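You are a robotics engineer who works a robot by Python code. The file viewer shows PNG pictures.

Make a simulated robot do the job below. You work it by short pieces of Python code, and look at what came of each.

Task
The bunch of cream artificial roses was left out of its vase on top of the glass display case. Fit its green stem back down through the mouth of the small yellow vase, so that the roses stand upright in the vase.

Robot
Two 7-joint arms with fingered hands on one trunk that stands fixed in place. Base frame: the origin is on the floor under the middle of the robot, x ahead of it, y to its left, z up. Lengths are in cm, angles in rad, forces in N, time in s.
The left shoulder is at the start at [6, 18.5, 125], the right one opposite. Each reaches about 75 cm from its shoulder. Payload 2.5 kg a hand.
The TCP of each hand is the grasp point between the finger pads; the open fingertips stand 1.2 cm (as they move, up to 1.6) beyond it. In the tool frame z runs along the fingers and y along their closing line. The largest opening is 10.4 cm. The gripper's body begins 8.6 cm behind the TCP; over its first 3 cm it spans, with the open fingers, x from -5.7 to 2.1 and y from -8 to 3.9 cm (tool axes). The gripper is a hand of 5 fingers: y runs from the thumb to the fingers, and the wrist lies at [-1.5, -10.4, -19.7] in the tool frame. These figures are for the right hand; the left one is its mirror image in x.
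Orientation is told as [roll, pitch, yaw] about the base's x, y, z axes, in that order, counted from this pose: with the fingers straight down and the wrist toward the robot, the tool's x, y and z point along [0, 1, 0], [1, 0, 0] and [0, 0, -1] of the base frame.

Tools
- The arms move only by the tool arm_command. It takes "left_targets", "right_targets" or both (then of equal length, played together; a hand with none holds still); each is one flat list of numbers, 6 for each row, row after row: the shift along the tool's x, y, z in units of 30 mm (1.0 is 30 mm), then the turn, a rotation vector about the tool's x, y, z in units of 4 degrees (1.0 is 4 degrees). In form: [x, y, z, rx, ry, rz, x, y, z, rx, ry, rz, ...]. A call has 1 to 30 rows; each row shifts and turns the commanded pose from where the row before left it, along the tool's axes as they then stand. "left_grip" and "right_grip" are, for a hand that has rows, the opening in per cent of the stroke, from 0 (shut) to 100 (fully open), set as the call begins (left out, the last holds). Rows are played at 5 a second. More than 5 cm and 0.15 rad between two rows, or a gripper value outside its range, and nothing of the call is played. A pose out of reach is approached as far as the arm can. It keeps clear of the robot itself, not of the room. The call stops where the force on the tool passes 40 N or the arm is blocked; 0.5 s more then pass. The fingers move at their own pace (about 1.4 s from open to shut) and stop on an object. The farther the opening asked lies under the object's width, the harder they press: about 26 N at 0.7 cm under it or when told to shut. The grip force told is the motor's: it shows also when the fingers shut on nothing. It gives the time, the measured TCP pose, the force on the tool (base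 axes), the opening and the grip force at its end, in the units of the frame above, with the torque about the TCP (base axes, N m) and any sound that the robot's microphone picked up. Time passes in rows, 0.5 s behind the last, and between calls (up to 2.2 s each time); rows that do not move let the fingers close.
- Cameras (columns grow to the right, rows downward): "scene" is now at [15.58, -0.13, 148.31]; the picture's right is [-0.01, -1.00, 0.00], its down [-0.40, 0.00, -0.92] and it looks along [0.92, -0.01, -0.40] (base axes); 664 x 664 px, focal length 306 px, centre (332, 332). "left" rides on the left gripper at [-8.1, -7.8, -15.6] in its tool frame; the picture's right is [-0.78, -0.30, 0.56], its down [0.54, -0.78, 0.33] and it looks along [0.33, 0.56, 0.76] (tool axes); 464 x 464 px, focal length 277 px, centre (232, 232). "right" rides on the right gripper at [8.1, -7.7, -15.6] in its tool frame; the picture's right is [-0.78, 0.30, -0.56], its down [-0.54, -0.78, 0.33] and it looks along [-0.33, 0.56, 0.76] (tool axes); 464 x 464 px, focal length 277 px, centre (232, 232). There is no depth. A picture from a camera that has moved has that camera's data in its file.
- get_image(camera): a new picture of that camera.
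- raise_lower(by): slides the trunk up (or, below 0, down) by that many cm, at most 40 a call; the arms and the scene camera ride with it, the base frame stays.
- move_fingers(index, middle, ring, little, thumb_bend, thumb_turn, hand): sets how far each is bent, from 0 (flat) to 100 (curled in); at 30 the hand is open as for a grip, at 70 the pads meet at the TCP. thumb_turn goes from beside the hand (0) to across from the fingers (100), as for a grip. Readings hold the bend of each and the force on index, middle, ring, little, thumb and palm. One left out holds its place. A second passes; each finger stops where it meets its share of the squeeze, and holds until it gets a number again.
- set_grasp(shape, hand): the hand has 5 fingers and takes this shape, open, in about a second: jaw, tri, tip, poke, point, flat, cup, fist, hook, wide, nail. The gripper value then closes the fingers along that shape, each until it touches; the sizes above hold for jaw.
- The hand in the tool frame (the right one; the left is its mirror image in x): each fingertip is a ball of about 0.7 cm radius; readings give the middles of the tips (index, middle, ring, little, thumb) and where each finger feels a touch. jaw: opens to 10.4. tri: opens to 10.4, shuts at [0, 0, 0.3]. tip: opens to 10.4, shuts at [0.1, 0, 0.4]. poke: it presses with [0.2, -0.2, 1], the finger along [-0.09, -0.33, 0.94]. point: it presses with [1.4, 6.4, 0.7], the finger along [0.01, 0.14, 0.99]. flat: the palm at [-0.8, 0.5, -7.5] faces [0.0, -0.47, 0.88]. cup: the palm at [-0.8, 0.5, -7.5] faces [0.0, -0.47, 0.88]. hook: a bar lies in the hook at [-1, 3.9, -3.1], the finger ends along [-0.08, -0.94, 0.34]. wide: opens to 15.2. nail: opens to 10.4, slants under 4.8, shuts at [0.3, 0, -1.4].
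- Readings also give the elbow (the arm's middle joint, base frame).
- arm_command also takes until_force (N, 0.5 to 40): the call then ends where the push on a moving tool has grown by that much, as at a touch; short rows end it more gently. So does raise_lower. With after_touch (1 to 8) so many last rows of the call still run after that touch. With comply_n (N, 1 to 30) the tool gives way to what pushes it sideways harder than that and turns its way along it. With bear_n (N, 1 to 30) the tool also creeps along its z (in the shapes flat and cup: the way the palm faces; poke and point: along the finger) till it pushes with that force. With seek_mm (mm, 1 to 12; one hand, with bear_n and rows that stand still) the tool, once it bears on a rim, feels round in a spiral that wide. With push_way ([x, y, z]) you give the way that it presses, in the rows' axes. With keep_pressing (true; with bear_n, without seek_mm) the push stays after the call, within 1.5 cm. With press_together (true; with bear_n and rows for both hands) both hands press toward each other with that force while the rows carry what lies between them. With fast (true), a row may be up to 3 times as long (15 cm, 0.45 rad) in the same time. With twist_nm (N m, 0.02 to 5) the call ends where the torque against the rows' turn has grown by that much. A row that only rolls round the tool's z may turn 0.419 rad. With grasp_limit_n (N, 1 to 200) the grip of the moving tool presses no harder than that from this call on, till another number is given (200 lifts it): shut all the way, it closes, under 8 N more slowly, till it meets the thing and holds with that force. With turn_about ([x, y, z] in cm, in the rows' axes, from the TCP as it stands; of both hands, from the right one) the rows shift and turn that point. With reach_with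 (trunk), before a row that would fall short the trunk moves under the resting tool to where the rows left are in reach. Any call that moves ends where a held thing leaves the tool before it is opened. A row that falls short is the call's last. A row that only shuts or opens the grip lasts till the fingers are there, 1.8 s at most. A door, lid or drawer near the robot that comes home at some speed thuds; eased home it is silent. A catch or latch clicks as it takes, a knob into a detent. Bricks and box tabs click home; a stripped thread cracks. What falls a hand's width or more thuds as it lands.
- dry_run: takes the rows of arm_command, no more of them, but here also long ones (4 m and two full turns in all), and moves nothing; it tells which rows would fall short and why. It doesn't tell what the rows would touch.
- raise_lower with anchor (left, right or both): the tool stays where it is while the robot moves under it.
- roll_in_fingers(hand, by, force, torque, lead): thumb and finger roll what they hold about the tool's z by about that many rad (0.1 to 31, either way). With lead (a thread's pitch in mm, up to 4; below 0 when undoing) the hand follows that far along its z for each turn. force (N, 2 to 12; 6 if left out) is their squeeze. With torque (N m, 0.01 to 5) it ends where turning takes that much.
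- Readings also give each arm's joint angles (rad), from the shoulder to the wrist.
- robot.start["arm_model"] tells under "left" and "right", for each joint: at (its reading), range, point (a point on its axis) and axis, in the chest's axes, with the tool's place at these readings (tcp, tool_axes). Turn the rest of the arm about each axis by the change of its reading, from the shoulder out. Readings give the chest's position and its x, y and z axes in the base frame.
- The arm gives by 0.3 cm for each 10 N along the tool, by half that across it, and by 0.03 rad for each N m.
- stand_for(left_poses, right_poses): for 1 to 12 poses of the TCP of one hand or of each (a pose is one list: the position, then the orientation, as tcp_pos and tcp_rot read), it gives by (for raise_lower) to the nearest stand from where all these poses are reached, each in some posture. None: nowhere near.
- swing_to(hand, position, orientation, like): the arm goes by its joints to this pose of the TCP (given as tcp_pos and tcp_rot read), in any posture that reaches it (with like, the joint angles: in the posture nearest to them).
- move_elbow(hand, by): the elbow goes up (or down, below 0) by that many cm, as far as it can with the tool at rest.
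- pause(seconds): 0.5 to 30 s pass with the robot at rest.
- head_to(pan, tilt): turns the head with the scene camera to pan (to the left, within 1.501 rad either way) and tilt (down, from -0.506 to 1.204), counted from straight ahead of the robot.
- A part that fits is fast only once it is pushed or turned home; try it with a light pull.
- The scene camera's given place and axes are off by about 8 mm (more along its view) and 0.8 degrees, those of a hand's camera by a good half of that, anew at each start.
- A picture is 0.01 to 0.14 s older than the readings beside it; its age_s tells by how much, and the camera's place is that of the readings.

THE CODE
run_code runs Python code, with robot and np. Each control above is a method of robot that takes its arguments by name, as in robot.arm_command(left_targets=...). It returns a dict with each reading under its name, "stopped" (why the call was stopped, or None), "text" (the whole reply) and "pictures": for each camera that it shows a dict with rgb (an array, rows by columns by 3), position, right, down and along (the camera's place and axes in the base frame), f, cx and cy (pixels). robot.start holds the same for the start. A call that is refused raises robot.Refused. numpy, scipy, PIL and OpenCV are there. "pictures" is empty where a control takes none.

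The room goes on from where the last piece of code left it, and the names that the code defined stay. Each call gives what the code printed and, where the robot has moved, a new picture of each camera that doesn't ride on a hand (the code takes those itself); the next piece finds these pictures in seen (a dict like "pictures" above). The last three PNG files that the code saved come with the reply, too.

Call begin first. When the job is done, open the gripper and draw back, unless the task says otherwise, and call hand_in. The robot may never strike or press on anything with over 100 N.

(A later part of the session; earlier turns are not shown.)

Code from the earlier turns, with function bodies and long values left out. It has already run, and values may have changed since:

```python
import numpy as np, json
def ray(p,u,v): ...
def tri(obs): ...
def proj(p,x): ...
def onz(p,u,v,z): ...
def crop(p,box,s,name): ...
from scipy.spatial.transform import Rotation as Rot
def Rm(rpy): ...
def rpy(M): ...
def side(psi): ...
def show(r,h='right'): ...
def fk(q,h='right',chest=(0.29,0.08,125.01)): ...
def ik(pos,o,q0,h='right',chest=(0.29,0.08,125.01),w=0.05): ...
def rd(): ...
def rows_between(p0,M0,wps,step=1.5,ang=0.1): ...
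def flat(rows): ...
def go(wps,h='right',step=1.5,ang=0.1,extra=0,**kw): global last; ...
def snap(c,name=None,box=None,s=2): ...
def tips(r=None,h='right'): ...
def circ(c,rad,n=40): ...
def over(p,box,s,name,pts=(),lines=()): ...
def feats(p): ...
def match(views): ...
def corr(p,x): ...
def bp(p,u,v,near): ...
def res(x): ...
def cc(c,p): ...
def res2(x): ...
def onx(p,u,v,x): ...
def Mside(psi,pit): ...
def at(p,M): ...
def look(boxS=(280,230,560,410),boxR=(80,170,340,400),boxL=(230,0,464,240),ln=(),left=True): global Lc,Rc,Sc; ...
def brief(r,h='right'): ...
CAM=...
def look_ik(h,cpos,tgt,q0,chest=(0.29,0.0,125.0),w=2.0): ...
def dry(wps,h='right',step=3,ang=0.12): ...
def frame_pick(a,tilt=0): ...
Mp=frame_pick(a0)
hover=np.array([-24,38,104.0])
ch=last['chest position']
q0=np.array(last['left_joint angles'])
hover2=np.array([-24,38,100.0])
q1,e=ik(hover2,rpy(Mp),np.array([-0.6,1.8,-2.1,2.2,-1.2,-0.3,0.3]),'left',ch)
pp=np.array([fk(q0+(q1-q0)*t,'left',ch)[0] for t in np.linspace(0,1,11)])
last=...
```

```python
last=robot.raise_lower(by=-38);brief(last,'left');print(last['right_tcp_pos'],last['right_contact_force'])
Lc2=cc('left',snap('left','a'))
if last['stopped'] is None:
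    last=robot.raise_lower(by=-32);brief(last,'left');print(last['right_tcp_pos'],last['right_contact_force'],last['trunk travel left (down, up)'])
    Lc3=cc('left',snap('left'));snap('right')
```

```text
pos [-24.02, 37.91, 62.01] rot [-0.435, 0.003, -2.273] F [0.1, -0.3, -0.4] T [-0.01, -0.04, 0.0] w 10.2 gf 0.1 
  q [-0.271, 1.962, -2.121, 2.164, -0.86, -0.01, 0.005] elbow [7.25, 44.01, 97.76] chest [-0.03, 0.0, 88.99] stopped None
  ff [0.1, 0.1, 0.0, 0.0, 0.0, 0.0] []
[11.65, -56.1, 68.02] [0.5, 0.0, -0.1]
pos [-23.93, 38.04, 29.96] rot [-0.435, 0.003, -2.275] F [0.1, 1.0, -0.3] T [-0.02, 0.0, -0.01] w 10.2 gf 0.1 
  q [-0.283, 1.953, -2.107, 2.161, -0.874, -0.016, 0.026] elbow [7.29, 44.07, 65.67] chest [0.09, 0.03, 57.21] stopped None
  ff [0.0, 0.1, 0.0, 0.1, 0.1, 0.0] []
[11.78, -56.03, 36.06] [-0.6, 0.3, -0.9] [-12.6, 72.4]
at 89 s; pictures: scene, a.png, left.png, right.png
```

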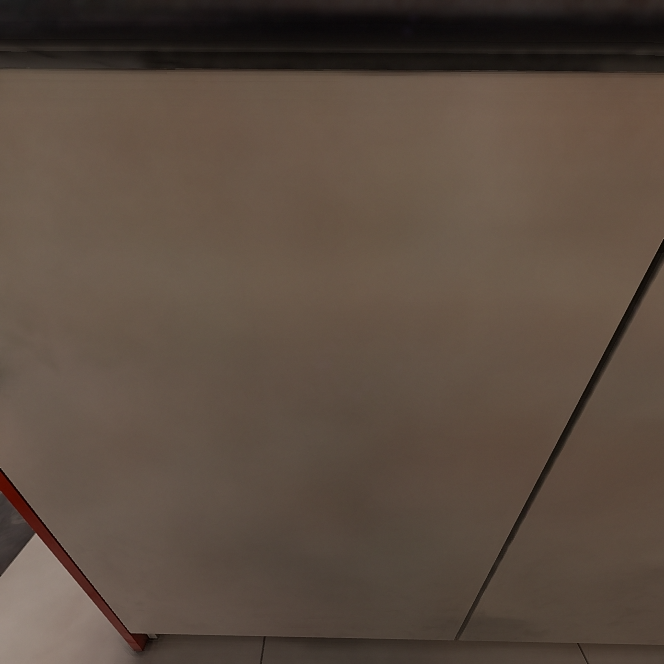

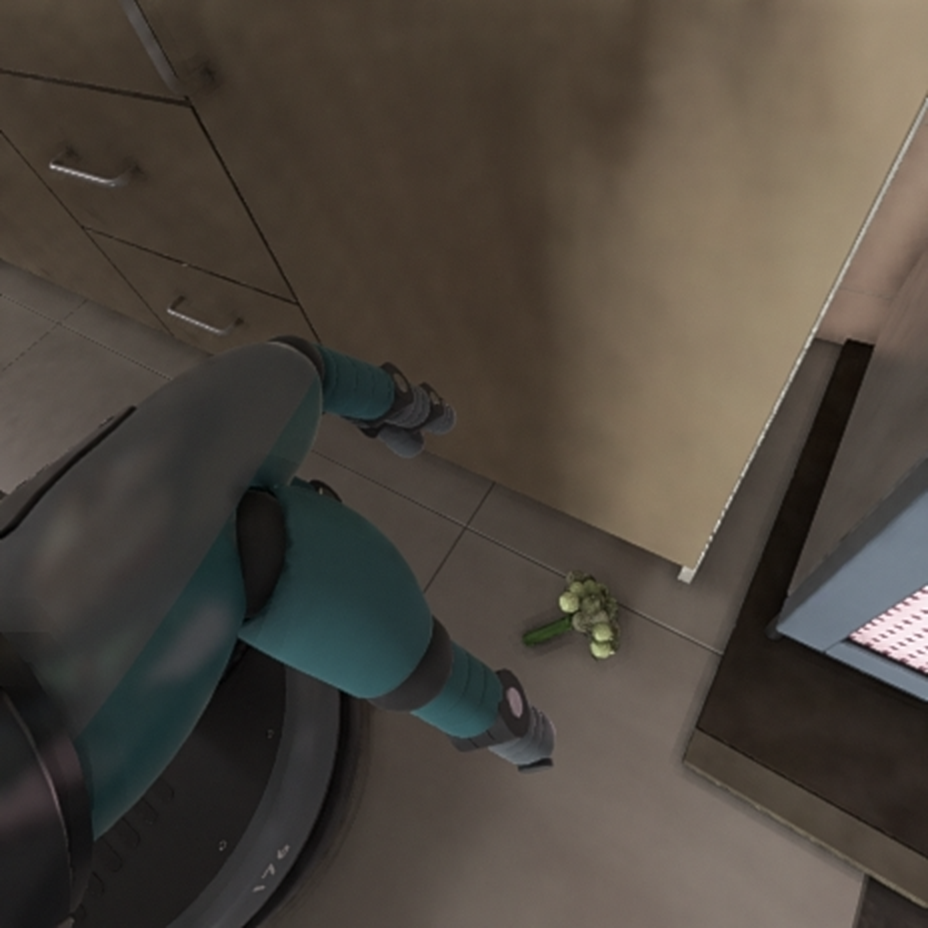

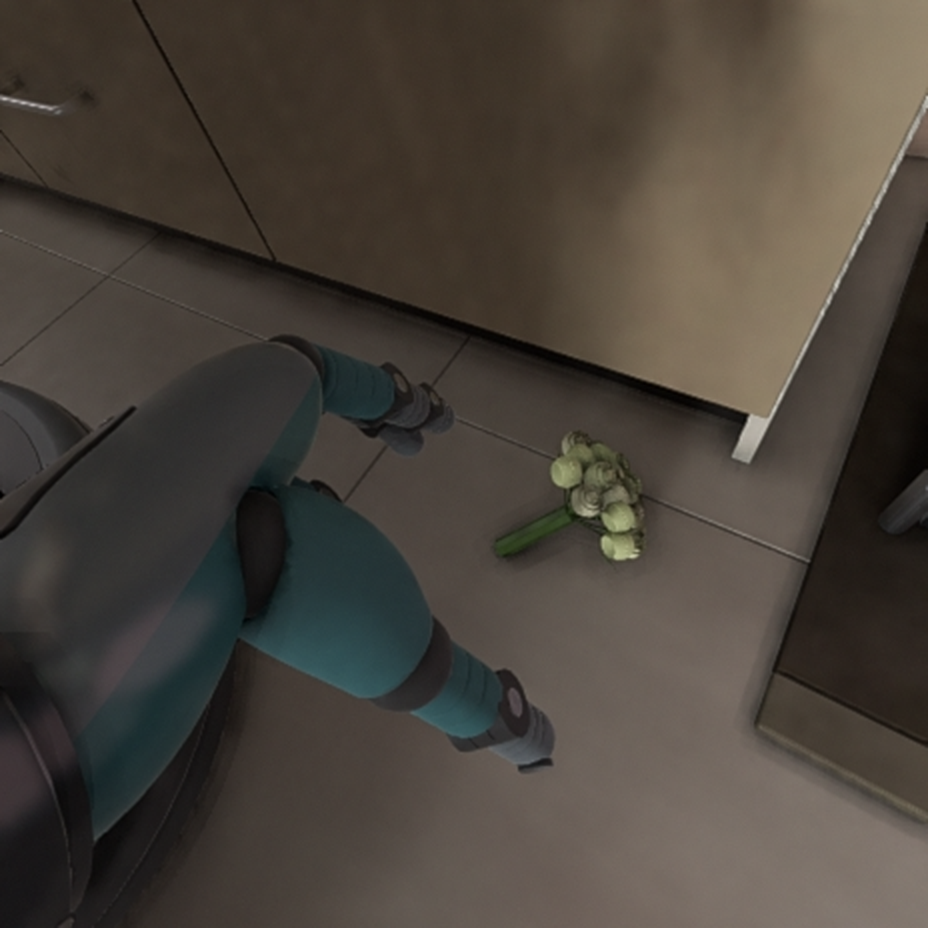

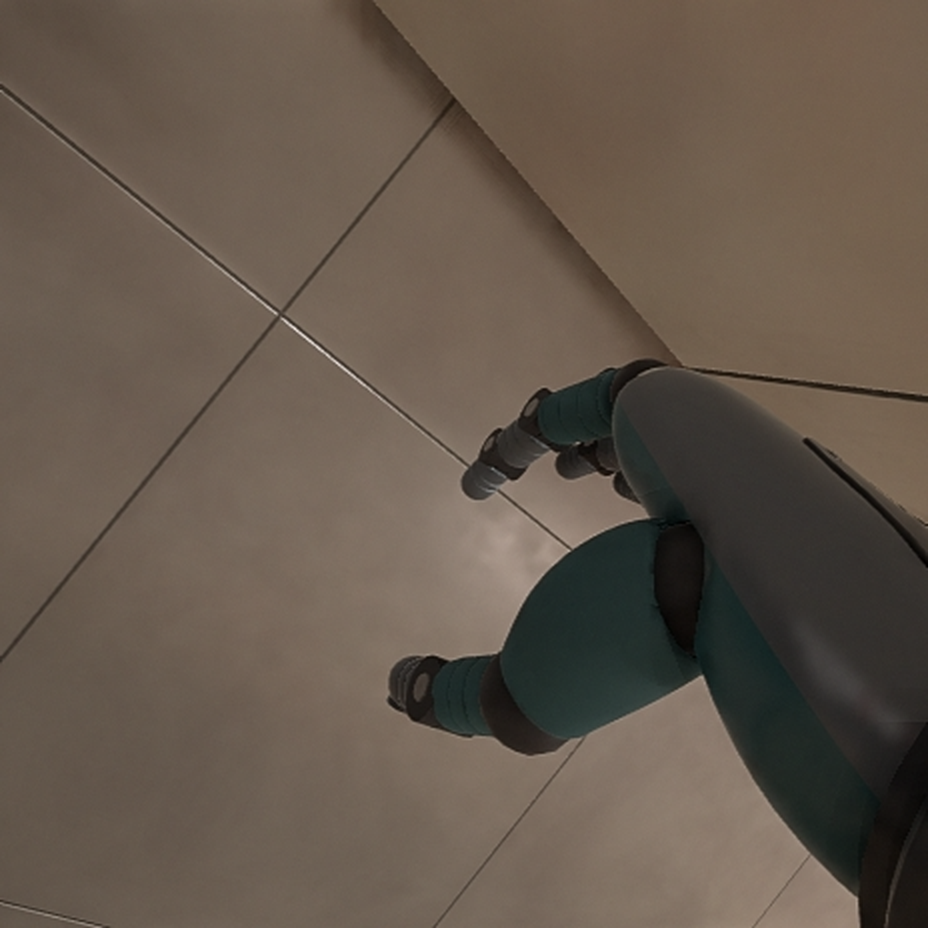

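```python
last=robot.raise_lower(by=-11);brief(last,'left')
V1=robot.get_image(camera='left')['pictures']['left']
go([([-31,27,16],Mp)],'left',step=1.5,until_force=6,extra=2)
V2=robot.get_image(camera='left')['pictures']['left']
crop(V1,(200,150,400,330),6,'a.png');crop(V2,(220,220,440,420),6,'b.png')
```

```text
pos [-24.05, 38.1, 19.02] rot [-0.435, 0.003, -2.273] F [0.7, 0.3, 0.2] T [-0.02, 0.0, 0.01] w 10.2 gf 0.0 
  q [-0.276, 1.957, -2.117, 2.164, -0.871, -0.016, 0.017] elbow [7.35, 44.12, 54.81] chest [0.01, -0.04, 46.05] stopped None
  ff [0.0, 0.0, 0.0, 0.0, 0.1, 0.1] []
pos [-31.02, 26.93, 16.05] rot [-0.433, 0.003, -2.281] F [1.0, -0.3, 0.5] T [-0.04, -0.02, 0.03] w 10.2 gf 0.1 
  q [-0.497, 1.374, -2.189, 2.169, -0.672, -0.661, -0.07] elbow [1.72, 44.74, 40.63] chest [-0.01, -0.06, 46.05] stopped None
  ff [0.0, 0.0, 0.0, 0.0, 0.0, 0.0] []
at 96 s; pictures: scene, a.png, b.png
```

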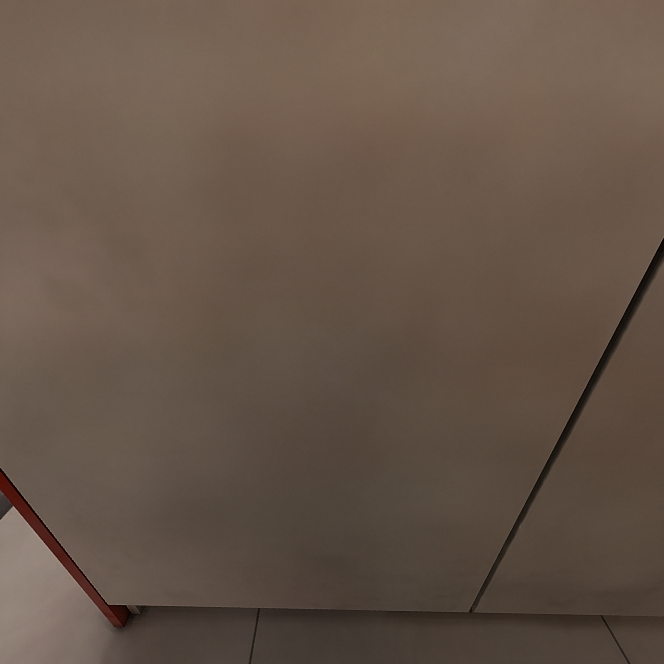

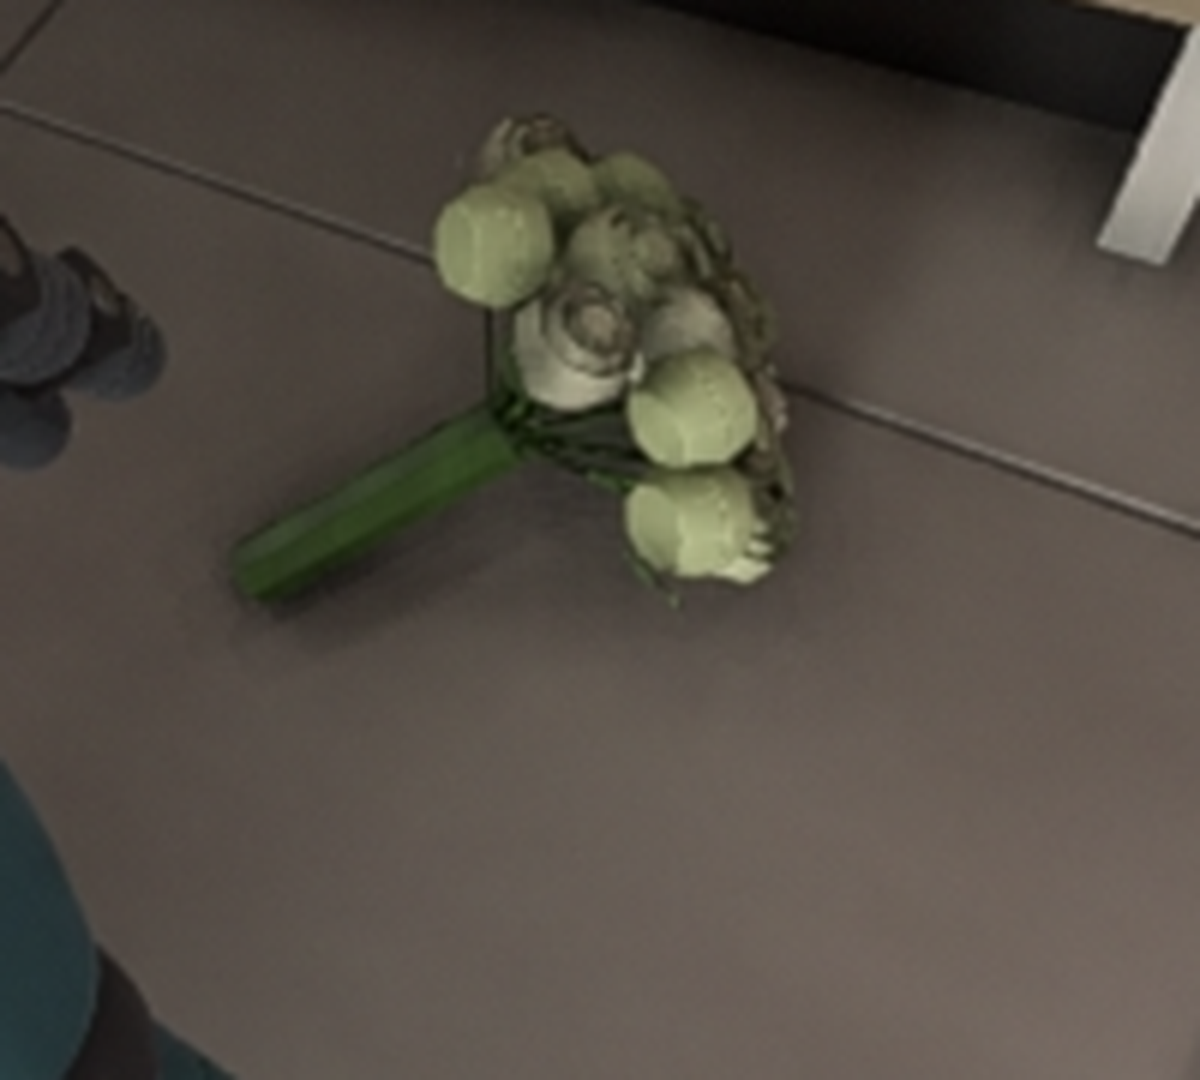

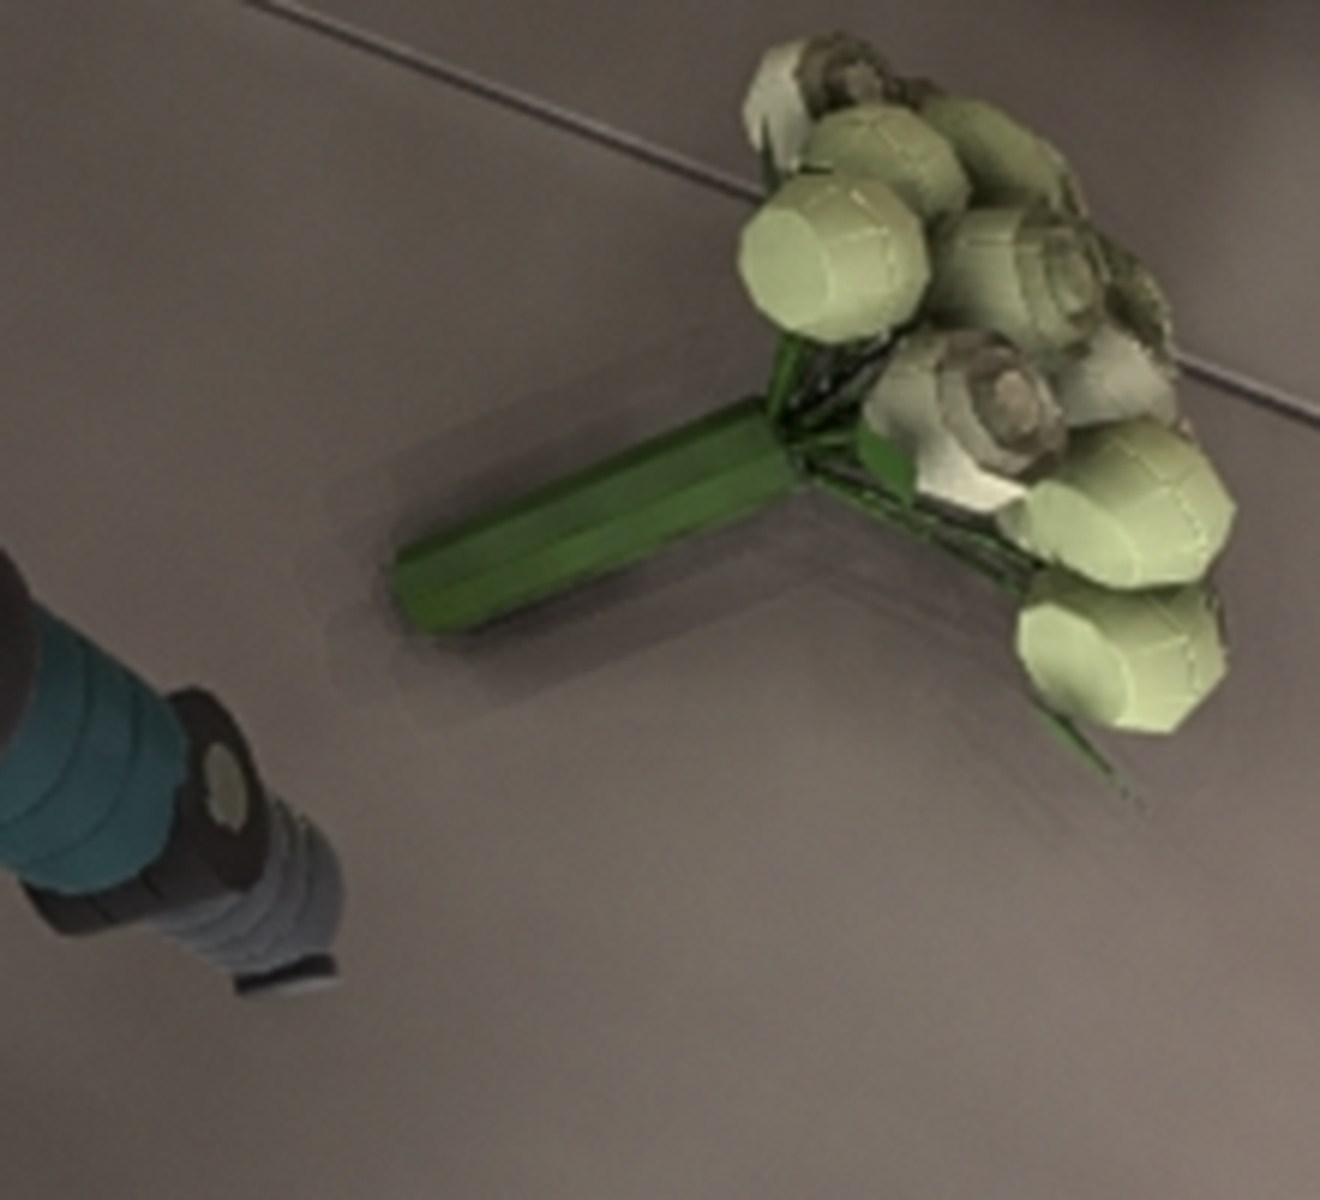

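```python
for nm,f in [('raw',lambda p:p),('fit',lambda p:cc('left',p))]:
    A,B=f(V1),f(V2)
    ft=tri([(A,200+247/6,150+574/6),(B,220+410/6,220+592/6)]);tp=tri([(A,200+508/6,150+424/6),(B,220+787/6,220+438/6)])
    d=tp[0]-ft[0];print(nm,ft,tp,np.linalg.norm(d),d/np.linalg.norm(d),onz(A,200+247/6,150+574/6,0.75),onz(B,220+410/6,220+592/6,0.75))
```

```text
raw (array([-34.29,  29.44,   0.73]), [0.02, 0.02]) (array([-38.94,  34.33,   4.29]), [0.0, 0.0]) 7.629429860743198 [-0.61  0.64  0.47] [-34.26  29.44   0.75] [-34.3   29.45   0.75]
fit (array([-34.64,  29.59,   0.03]), [0.01, 0.01]) (array([-39.22,  34.41,   3.69]), [0.03, 0.03]) 7.589756254320685 [-0.6   0.64  0.48] [-34.33  29.89   0.75] [-34.45  29.67   0.75]
at 96 s; pictures: none, as the robot has not moved
```

```python
F0=np.array([-34.3,29.5,0.75]);a1=np.array([-0.61,0.64,0.47]);a1/=np.linalg.norm(a1);Mp=frame_pick(a1)
Gp=F0+2.6*a1-0.15*Mp[:,2];print(Gp,rpy(Mp))
w=[(Gp-11*Mp[:,2],Mp),(Gp-5*Mp[:,2],Mp)]
if dry(w+[(Gp,Mp)],'left',step=1.5):
    go(w,'left',step=1.0,until_force=5,extra=2,left_grip=55)
    V3=robot.get_image(camera='left')['pictures']['left']
    over(V3,(160,130,400,370),5,'left',list(tips(last,'left'))+[F0,F0+7.6*a1,F0+2.6*a1],[[F0,F0+7.6*a1]])
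    print(last['left_fingertips'])
```

```text
[-35.84  31.11   2.1 ] [-0.49  0.   -2.38]
11 every row is in reach
left fingertips at the last pose, as now bent (base frame): [[-40.6, 27.7, 2.2], [-39.7, 26.5, 1.4], [-32.0, 28.1, 5.8], [-31.0, 27.3, 5.9], [-31.6, 35.2, 1.9]]
pos [-34.31, 29.31, 6.4] rot [-0.486, -0.006, -2.383] F [0.3, 0.4, -0.5] T [0.02, 0.0, -0.01] w 5.67 gf 0.1 
  q [-0.389, 1.108, -2.138, 1.801, -0.307, -0.536, -0.218] elbow [-0.32, 41.69, 34.05] chest [-0.02, -0.06, 46.05] stopped None
  ff [0.0, 0.0, 0.0, 0.0, 0.0, 0.0] []
[[-0.89, 3.57, 0.41], [0.87, 3.58, 0.43], [2.5, -0.73, -5.49], [3.76, -0.78, -6.25], [-0.04, -3.72, 0.35]]
at 102 s; pictures: scene, left.png
```

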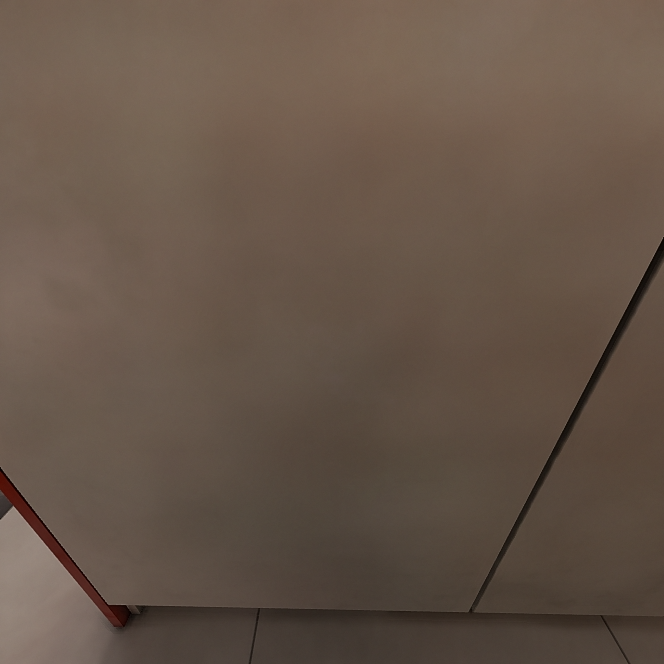

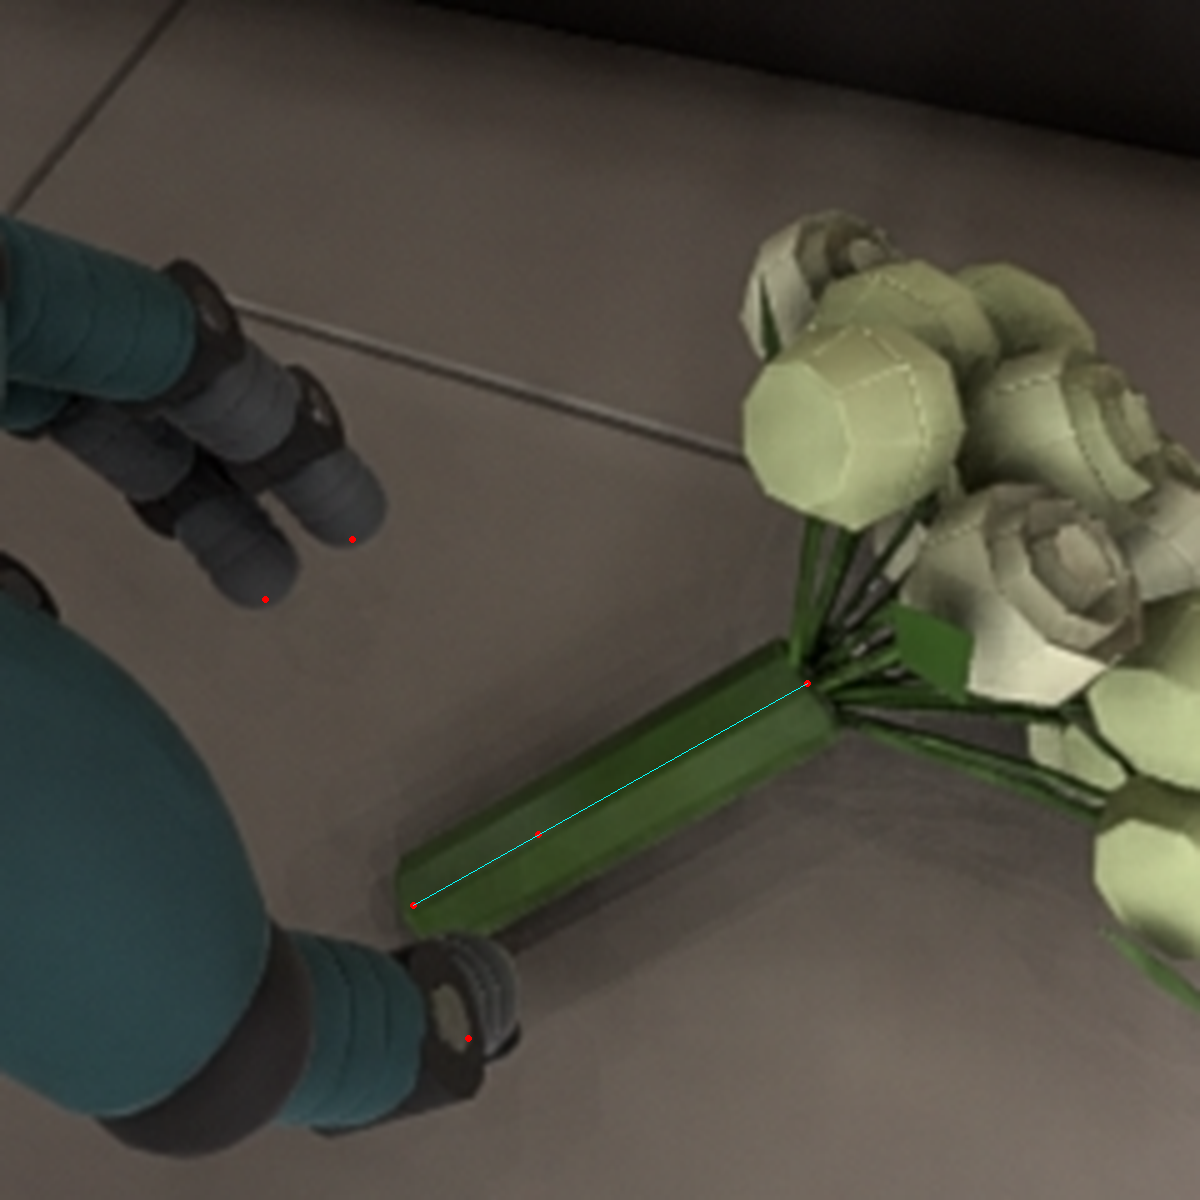

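```python
C3=cc('left',V3)
f3=onz(C3,160+414/5,130+903/5,0.75);t3=onz(C3,160+811/5,130+683/5,4.3);print(f3,t3,np.linalg.norm(t3-f3))
F0=0.5*(f3+np.array([-34.4,29.6,0.75]));Gp=F0+2.6*a1-0.15*Mp[:,2];print(Gp)
go([(Gp,Mp)],'left',step=0.6,until_force=4,extra=2)
V4=cc('left',robot.get_image(camera='left')['pictures']['left'])
over(V4,(160,130,400,370),5,'left',list(tips(last,'left'))+[F0,F0+7.6*a1,F0+2.6*a1],[[F0,F0+7.6*a1]])
```

```text
[-34.28  29.76   0.75] [-38.67  34.44   4.3 ] 7.334133582950098
[-35.87  31.29   2.1 ]
pos [-35.81, 31.37, 2.13] rot [-0.491, -0.001, -2.382] F [-0.2, -0.1, -0.3] T [-0.05, -0.04, 0.01] w 5.67 gf 0.0 
  q [-0.419, 1.014, -2.084, 1.555, -0.314, -0.382, -0.161] elbow [-1.11, 40.31, 31.98] chest [-0.02, -0.06, 46.05] stopped None
  ff [0.0, 0.1, 0.0, 0.1, 0.0, 0.1] []
at 104 s; pictures: scene, left.png
```

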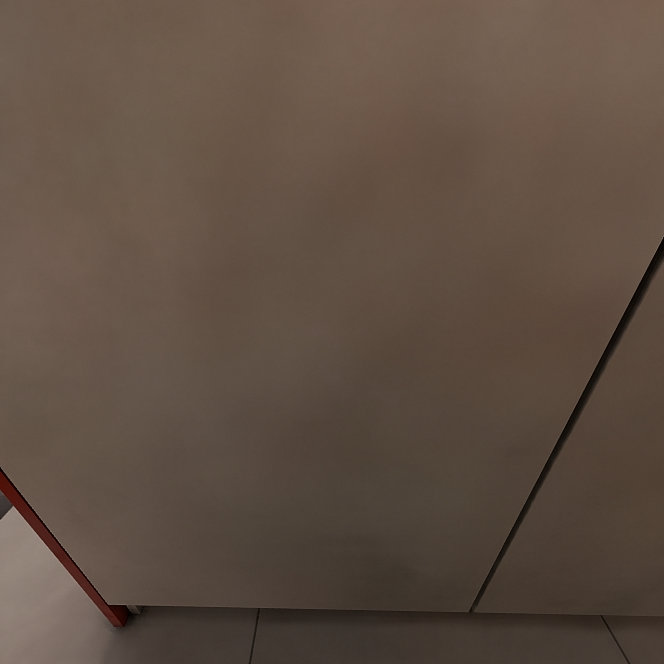

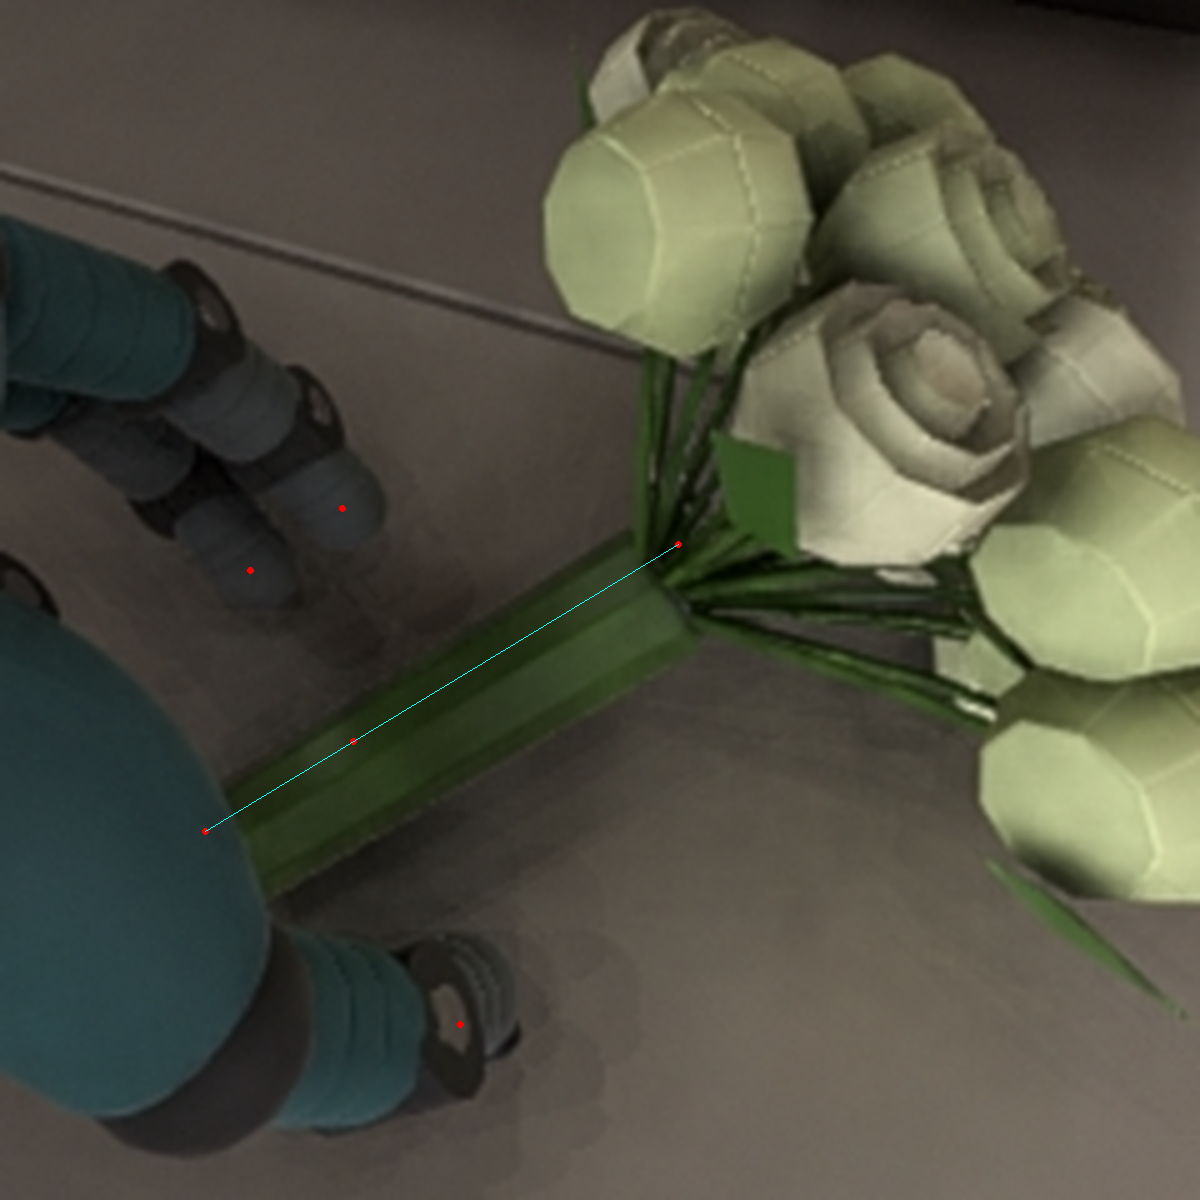

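```python
go([(Gp-0.2*Mp[:,1]+0.2*Mp[:,2],Mp)],'left',step=0.3,until_force=4,extra=1)
last=robot.arm_command(left_targets=[0]*6*12,left_grip=0,grasp_limit_n=6);brief(last,'left');print(last['left_fingertips'])
last=robot.arm_command(left_targets=[0]*6*5,left_grip=0,grasp_limit_n=20);brief(last,'left');print(last['left_fingertips'])
V5=cc('left',robot.get_image(camera='left')['pictures']['left'])
over(V5,(160,130,400,370),5,'left',list(tips(last,'left')))
```

```text
pos [-35.8, 31.41, 2.02] rot [-0.491, -0.001, -2.382] F [-0.2, 0.1, 0.2] T [-0.02, 0.03, 0.01] w 5.67 gf 0.1 
  q [-0.419, 1.014, -2.08, 1.546, -0.316, -0.374, -0.159] elbow [-1.34, 40.35, 31.93] chest [-0.02, -0.06, 46.05] stopped None
  ff [0.1, 0.0, 0.0, 0.0, 0.0, 0.0] []
pos [-35.74, 31.57, 2.02] rot [-0.487, 0.008, -2.383] F [0.2, 0.5, 0.9] T [-0.02, 0.0, 0.01] w 1.31 gf 6.2 
  q [-0.431, 1.019, -2.068, 1.552, -0.335, -0.38, -0.15] elbow [-1.36, 40.6, 32.64] chest [-0.02, -0.06, 46.05] stopped None
  ff [2.1, 2.2, 0.1, 0.1, 4.4, 0.0] ['left_touch: [[-0.91, 0.63, 0.27], [0.79, 0.49, 0.16], -, -, [-0.01, -0.83, 0.17]]']
[[-0.9, 1.13, 0.34], [0.9, 1.17, 0.25], [2.5, -0.38, -6.66], [3.76, -0.57, -6.97], [-0.01, -1.47, 0.26]]
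pos [-35.74, 31.56, 2.02] rot [-0.487, 0.008, -2.383] F [-0.2, -0.4, -0.3] T [0.01, 0.01, -0.01] w 1.03 gf 20.6 
  q [-0.431, 1.019, -2.066, 1.552, -0.335, -0.38, -0.15] elbow [-1.36, 40.6, 32.64] chest [-0.02, -0.06, 46.05] stopped None
  ff [7.4, 8.9, 0.0, 0.1, 16.4, 0.0] ['left_touch: [[-0.8, 0.51, 0.17], [0.61, 0.44, 0.2], -, -, [0.01, -0.7, 0.16]]']
[[-0.78, 0.92, 0.25], [0.68, 0.93, 0.29], [2.52, -0.49, -6.6], [3.68, -0.58, -7.06], [-0.04, -1.18, 0.24]]
at 111 s; pictures: scene, left.png
```

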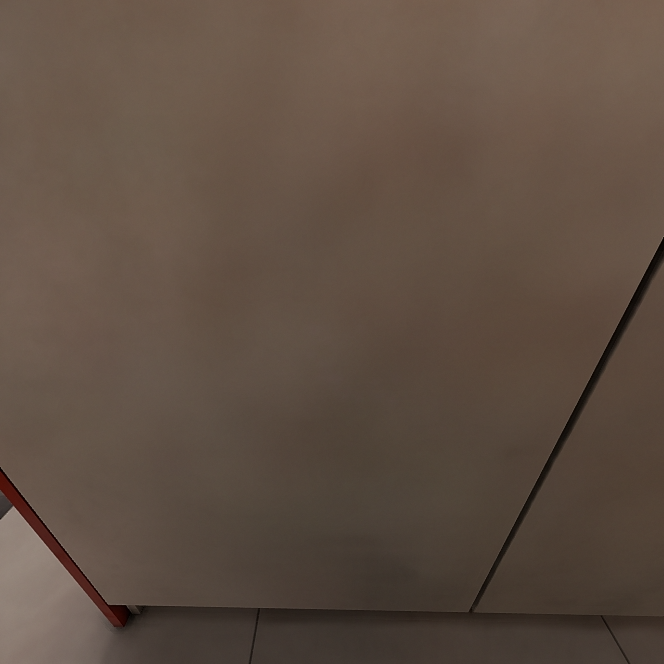

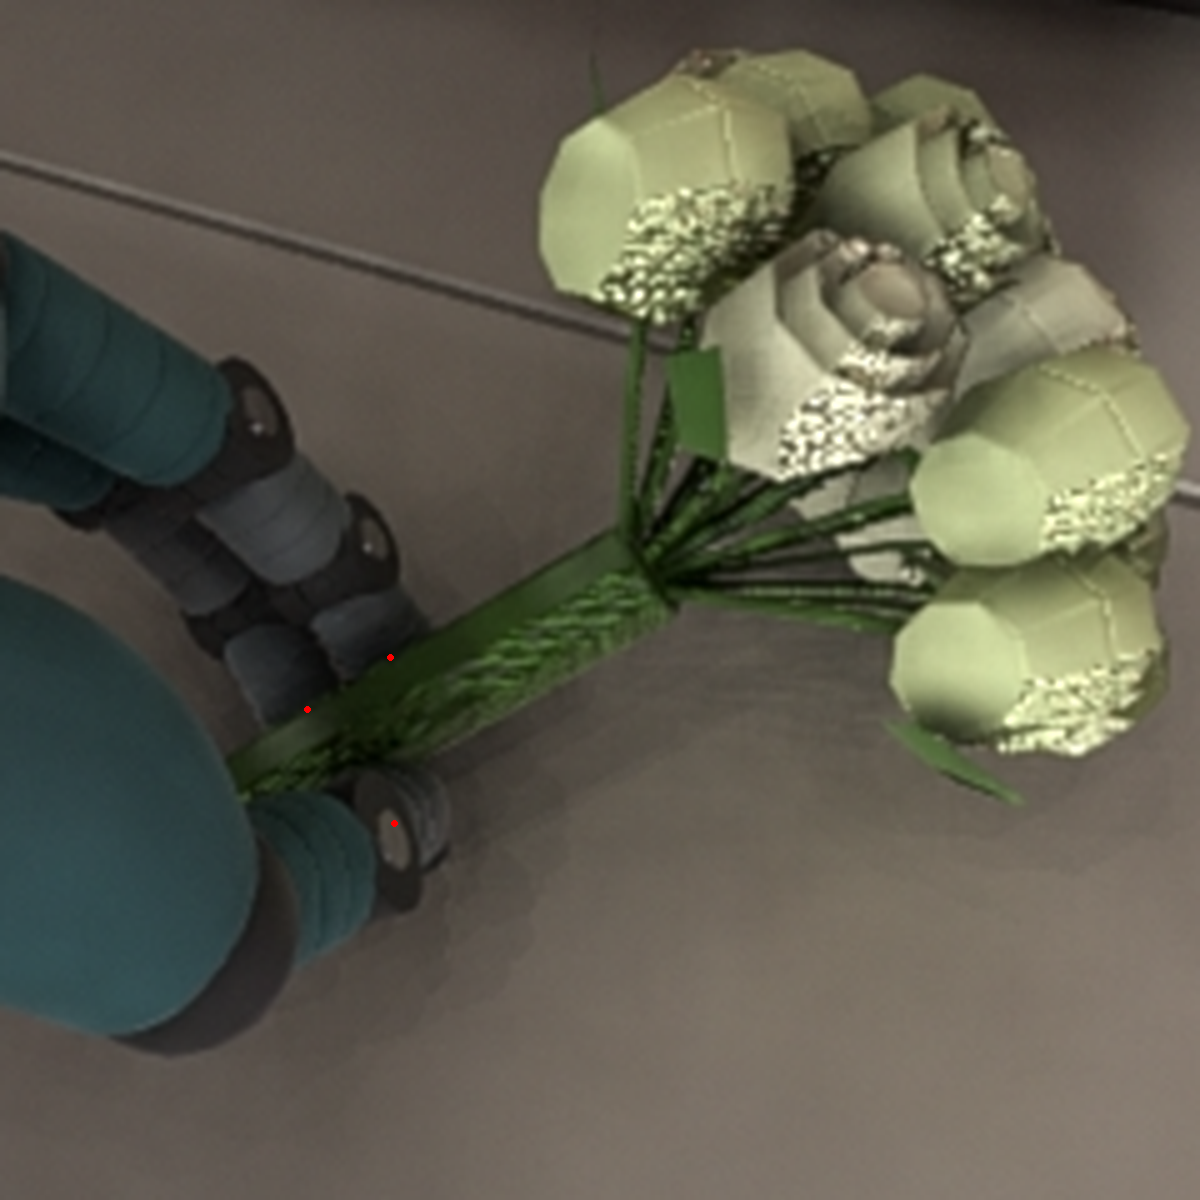

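```python
p=np.array(last['left_tcp_pos'])
go([(p+[1,0,5],Mp)],'left',step=0.5,extra=3);print(last['left_mean force'],last['left_fingertips'])
V6=cc('left',robot.get_image(camera='left')['pictures']['left'])
over(V6,(160,130,400,370),5,'left',list(tips(last,'left')))
```

```text
pos [-34.83, 31.58, 7.07] rot [-0.484, -0.002, -2.38] F [0.0, 0.3, 0.7] T [-0.01, 0.0, 0.01] w 0.93 gf 20.5 
  q [-0.456, 1.166, -2.08, 1.765, -0.396, -0.466, -0.178] elbow [-0.3, 42.32, 35.61] chest [-0.02, -0.05, 46.05] stopped None
  ff [7.1, 7.1, 0.0, 0.0, 14.6, 0.0] ['left_touch: [[-0.81, 0.4, 0.18], [0.72, 0.31, 0.06], -, -, [0.0, -0.59, 0.12]]']
[0.03, 0.11, -0.21] [[-0.72, 0.81, 0.38], [0.7, 0.79, 0.17], [2.52, -0.49, -6.6], [3.68, -0.58, -7.06], [-0.14, -1.1, 0.09]]
at 114 s; pictures: scene, left.png
```

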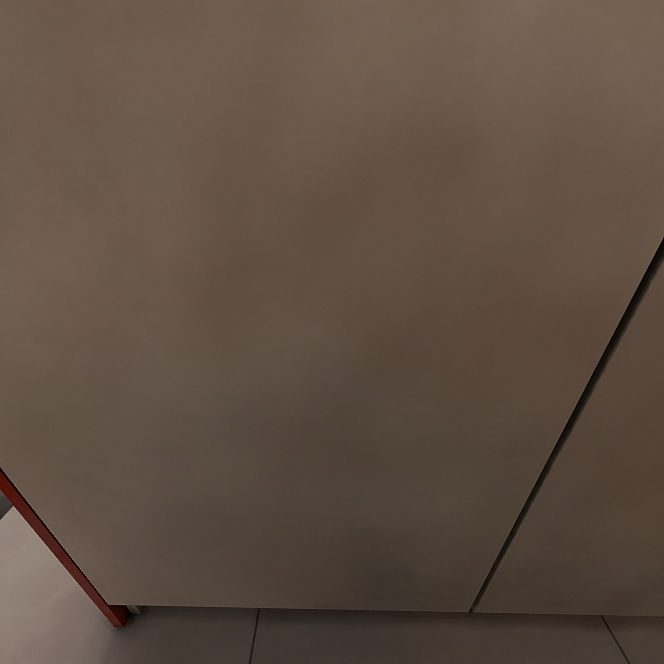

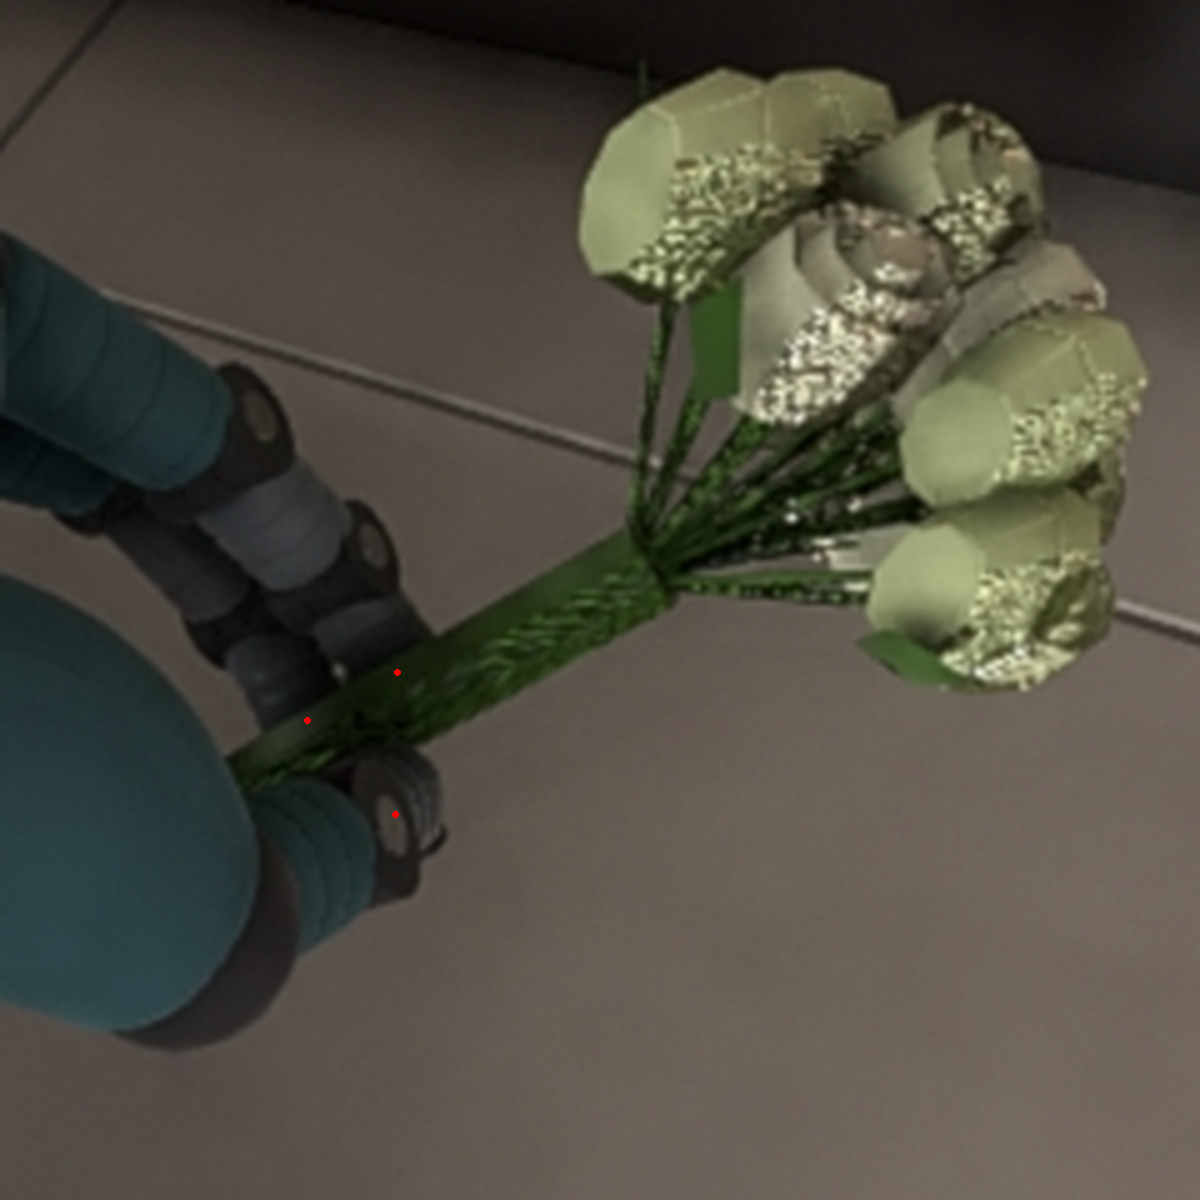

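```python
last=robot.pause(seconds=2.0);brief(last,'left');print(last['left_mean force'],last['left_fingertips'])
V7=cc('left',robot.get_image(camera='left')['pictures']['left'])
over(V7,(160,130,400,370),5,'left',list(tips(last,'left')))
def Mleft(head,pit=0):
    z=np.array([np.cos(np.radians(head)),np.sin(np.radians(head)),0]);x=np.array([0,0,-1.]);y=np.cross(z,x)
    return np.c_[x,y,z]@Rot.from_euler('y',pit,degrees=True).as_matrix()
print(Mleft(134,62).round(2),Mp.round(2))
wu=[([-30,38,15],Mleft(134,35)),([-26,52,28],Mleft(125,0))]
dry(wu,'left',step=2,ang=0.08)
```

```text
pos [-34.83, 31.55, 7.06] rot [-0.484, -0.004, -2.38] F [0.2, 0.7, -0.4] T [-0.01, -0.03, 0.02] w 0.93 gf 19.9 
  q [-0.456, 1.164, -2.079, 1.765, -0.396, -0.466, -0.178] elbow [-0.3, 42.32, 35.61] chest [-0.02, -0.05, 46.05] stopped None
  ff [7.2, 7.1, 0.0, 0.0, 14.6, 0.1] ['left_touch: [[-0.8, 0.34, 0.21], [0.69, 0.41, 0.14], -, -, [0.05, -0.64, 0.03]]']
[-0.06, 0.14, -0.25] [[-0.72, 0.81, 0.38], [0.7, 0.79, 0.17], [2.52, -0.49, -6.6], [3.68, -0.58, -7.06], [-0.14, -1.1, 0.09]]
[[ 0.61 -0.72 -0.33]
 [-0.64 -0.69  0.34]
 [-0.47  0.   -0.88]] [[ 0.61 -0.72 -0.32]
 [-0.64 -0.69  0.34]
 [-0.47  0.   -0.88]]
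16 every row is in reach
left fingertips at the last pose, as now bent (base frame): [[-26.7, 51.7, 28.8], [-26.6, 51.7, 27.3], [-21.6, 46.9, 25.4], [-21.3, 46.5, 24.2], [-25.0, 52.7, 28.1]]
at 116 s; pictures: scene, left.png
```

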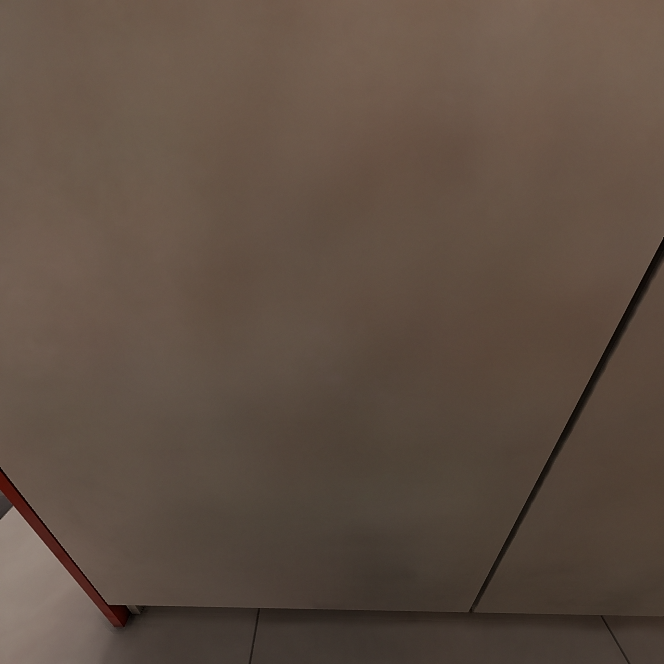

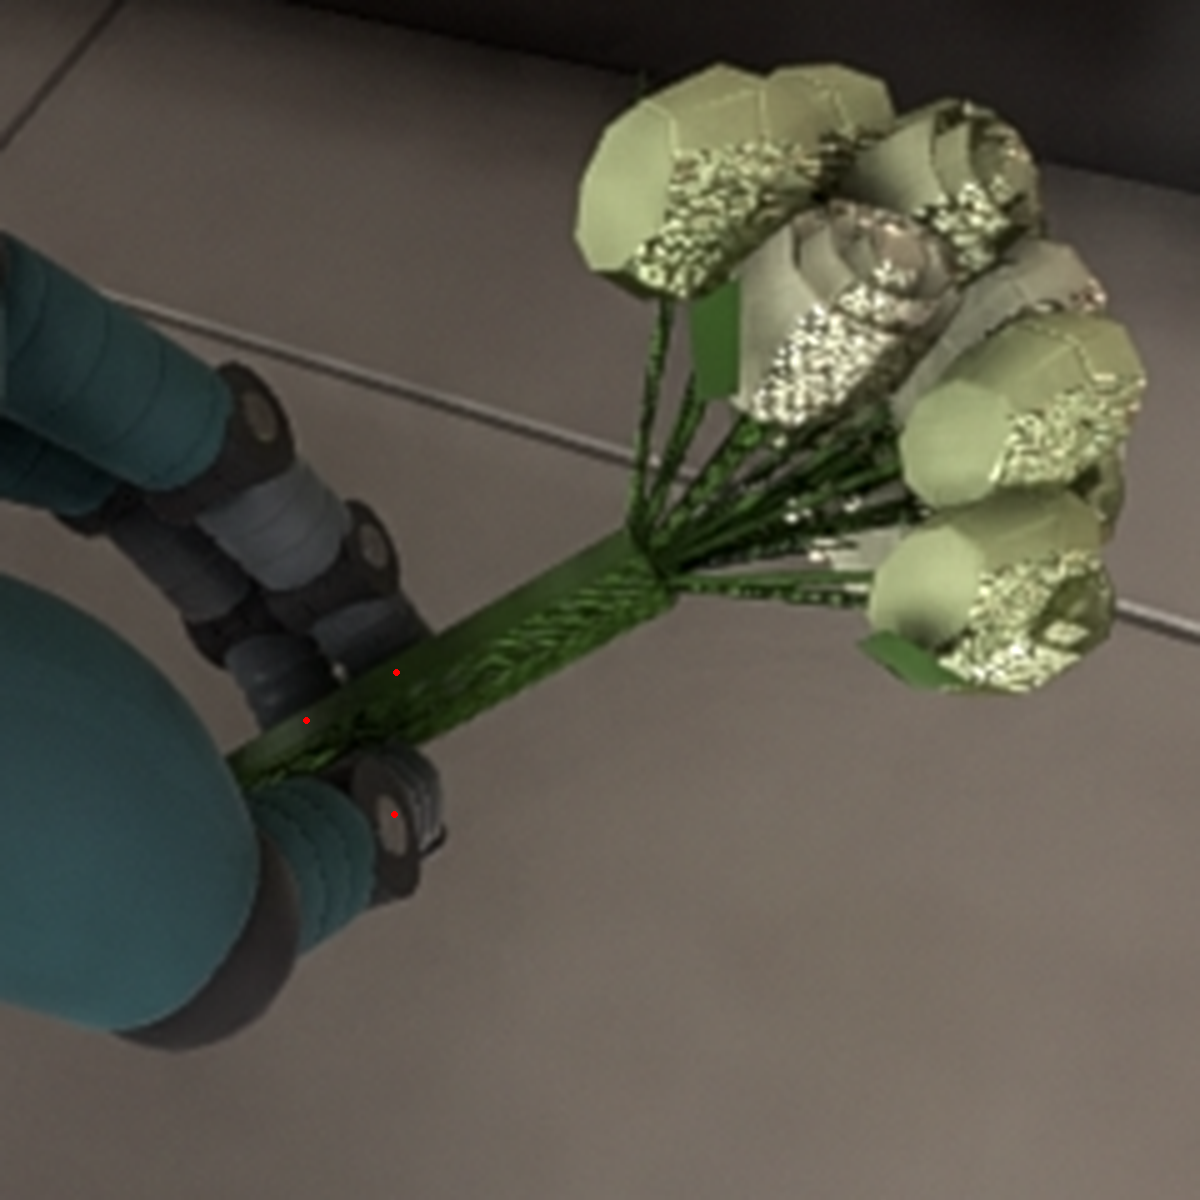

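```python
wu=[([-29,36,15],Mleft(134,38)),([-24,52,28],Mleft(122,0))]
if dry(wu,'left',step=1.2,ang=0.05):
    go(wu,'left',step=1.2,ang=0.05,extra=2);print(last['left_fingertips'])
    V8=cc('left',robot.get_image(camera='left')['pictures']['left'])
    over(V8,(160,130,400,370),5,'left',list(tips(last,'left')))
    ws=[([-12,64,32],Mleft(85,0)),([8,66,36],Mleft(50,0))]
    dry(ws,'left',step=2,ang=0.06)
```

```text
28 every row is in reach
left fingertips at the last pose, as now bent (base frame): [[-24.7, 51.8, 28.7], [-24.6, 51.8, 27.2], [-19.9, 46.7, 25.4], [-19.6, 46.3, 24.2], [-23.0, 52.7, 28.0]]
pos [-23.8, 52.0, 27.99] rot [-1.574, -0.003, -2.583] F [0.5, -0.1, -1.2] T [-0.01, 0.02, 0.03] w 0.6 gf 19.9 
  q [0.035, 1.778, -2.014, 2.007, 1.023, -1.328, -1.196] elbow [4.77, 45.51, 49.75] chest [0.01, 0.0, 45.94] stopped None
  ff [8.6, 7.7, 0.0, 0.0, 16.7, 0.0] ['left_touch: [[-0.88, 0.29, 0.32], [0.97, 0.24, 0.16], -, -, [0.11, -0.68, 0.21]]']
[[-0.92, 0.7, 0.26], [0.99, 0.71, 0.34], [2.52, -0.49, -6.6], [3.68, -0.58, -7.06], [0.15, -1.1, 0.26]]
22 every row is in reach
left fingertips at the last pose, as now bent (base frame): [[7.6, 66.8, 36.8], [7.6, 66.8, 34.9], [4.1, 60.8, 33.4], [3.8, 60.3, 32.2], [8.9, 65.6, 35.8]]
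at 122 s; pictures: scene, left.png
```

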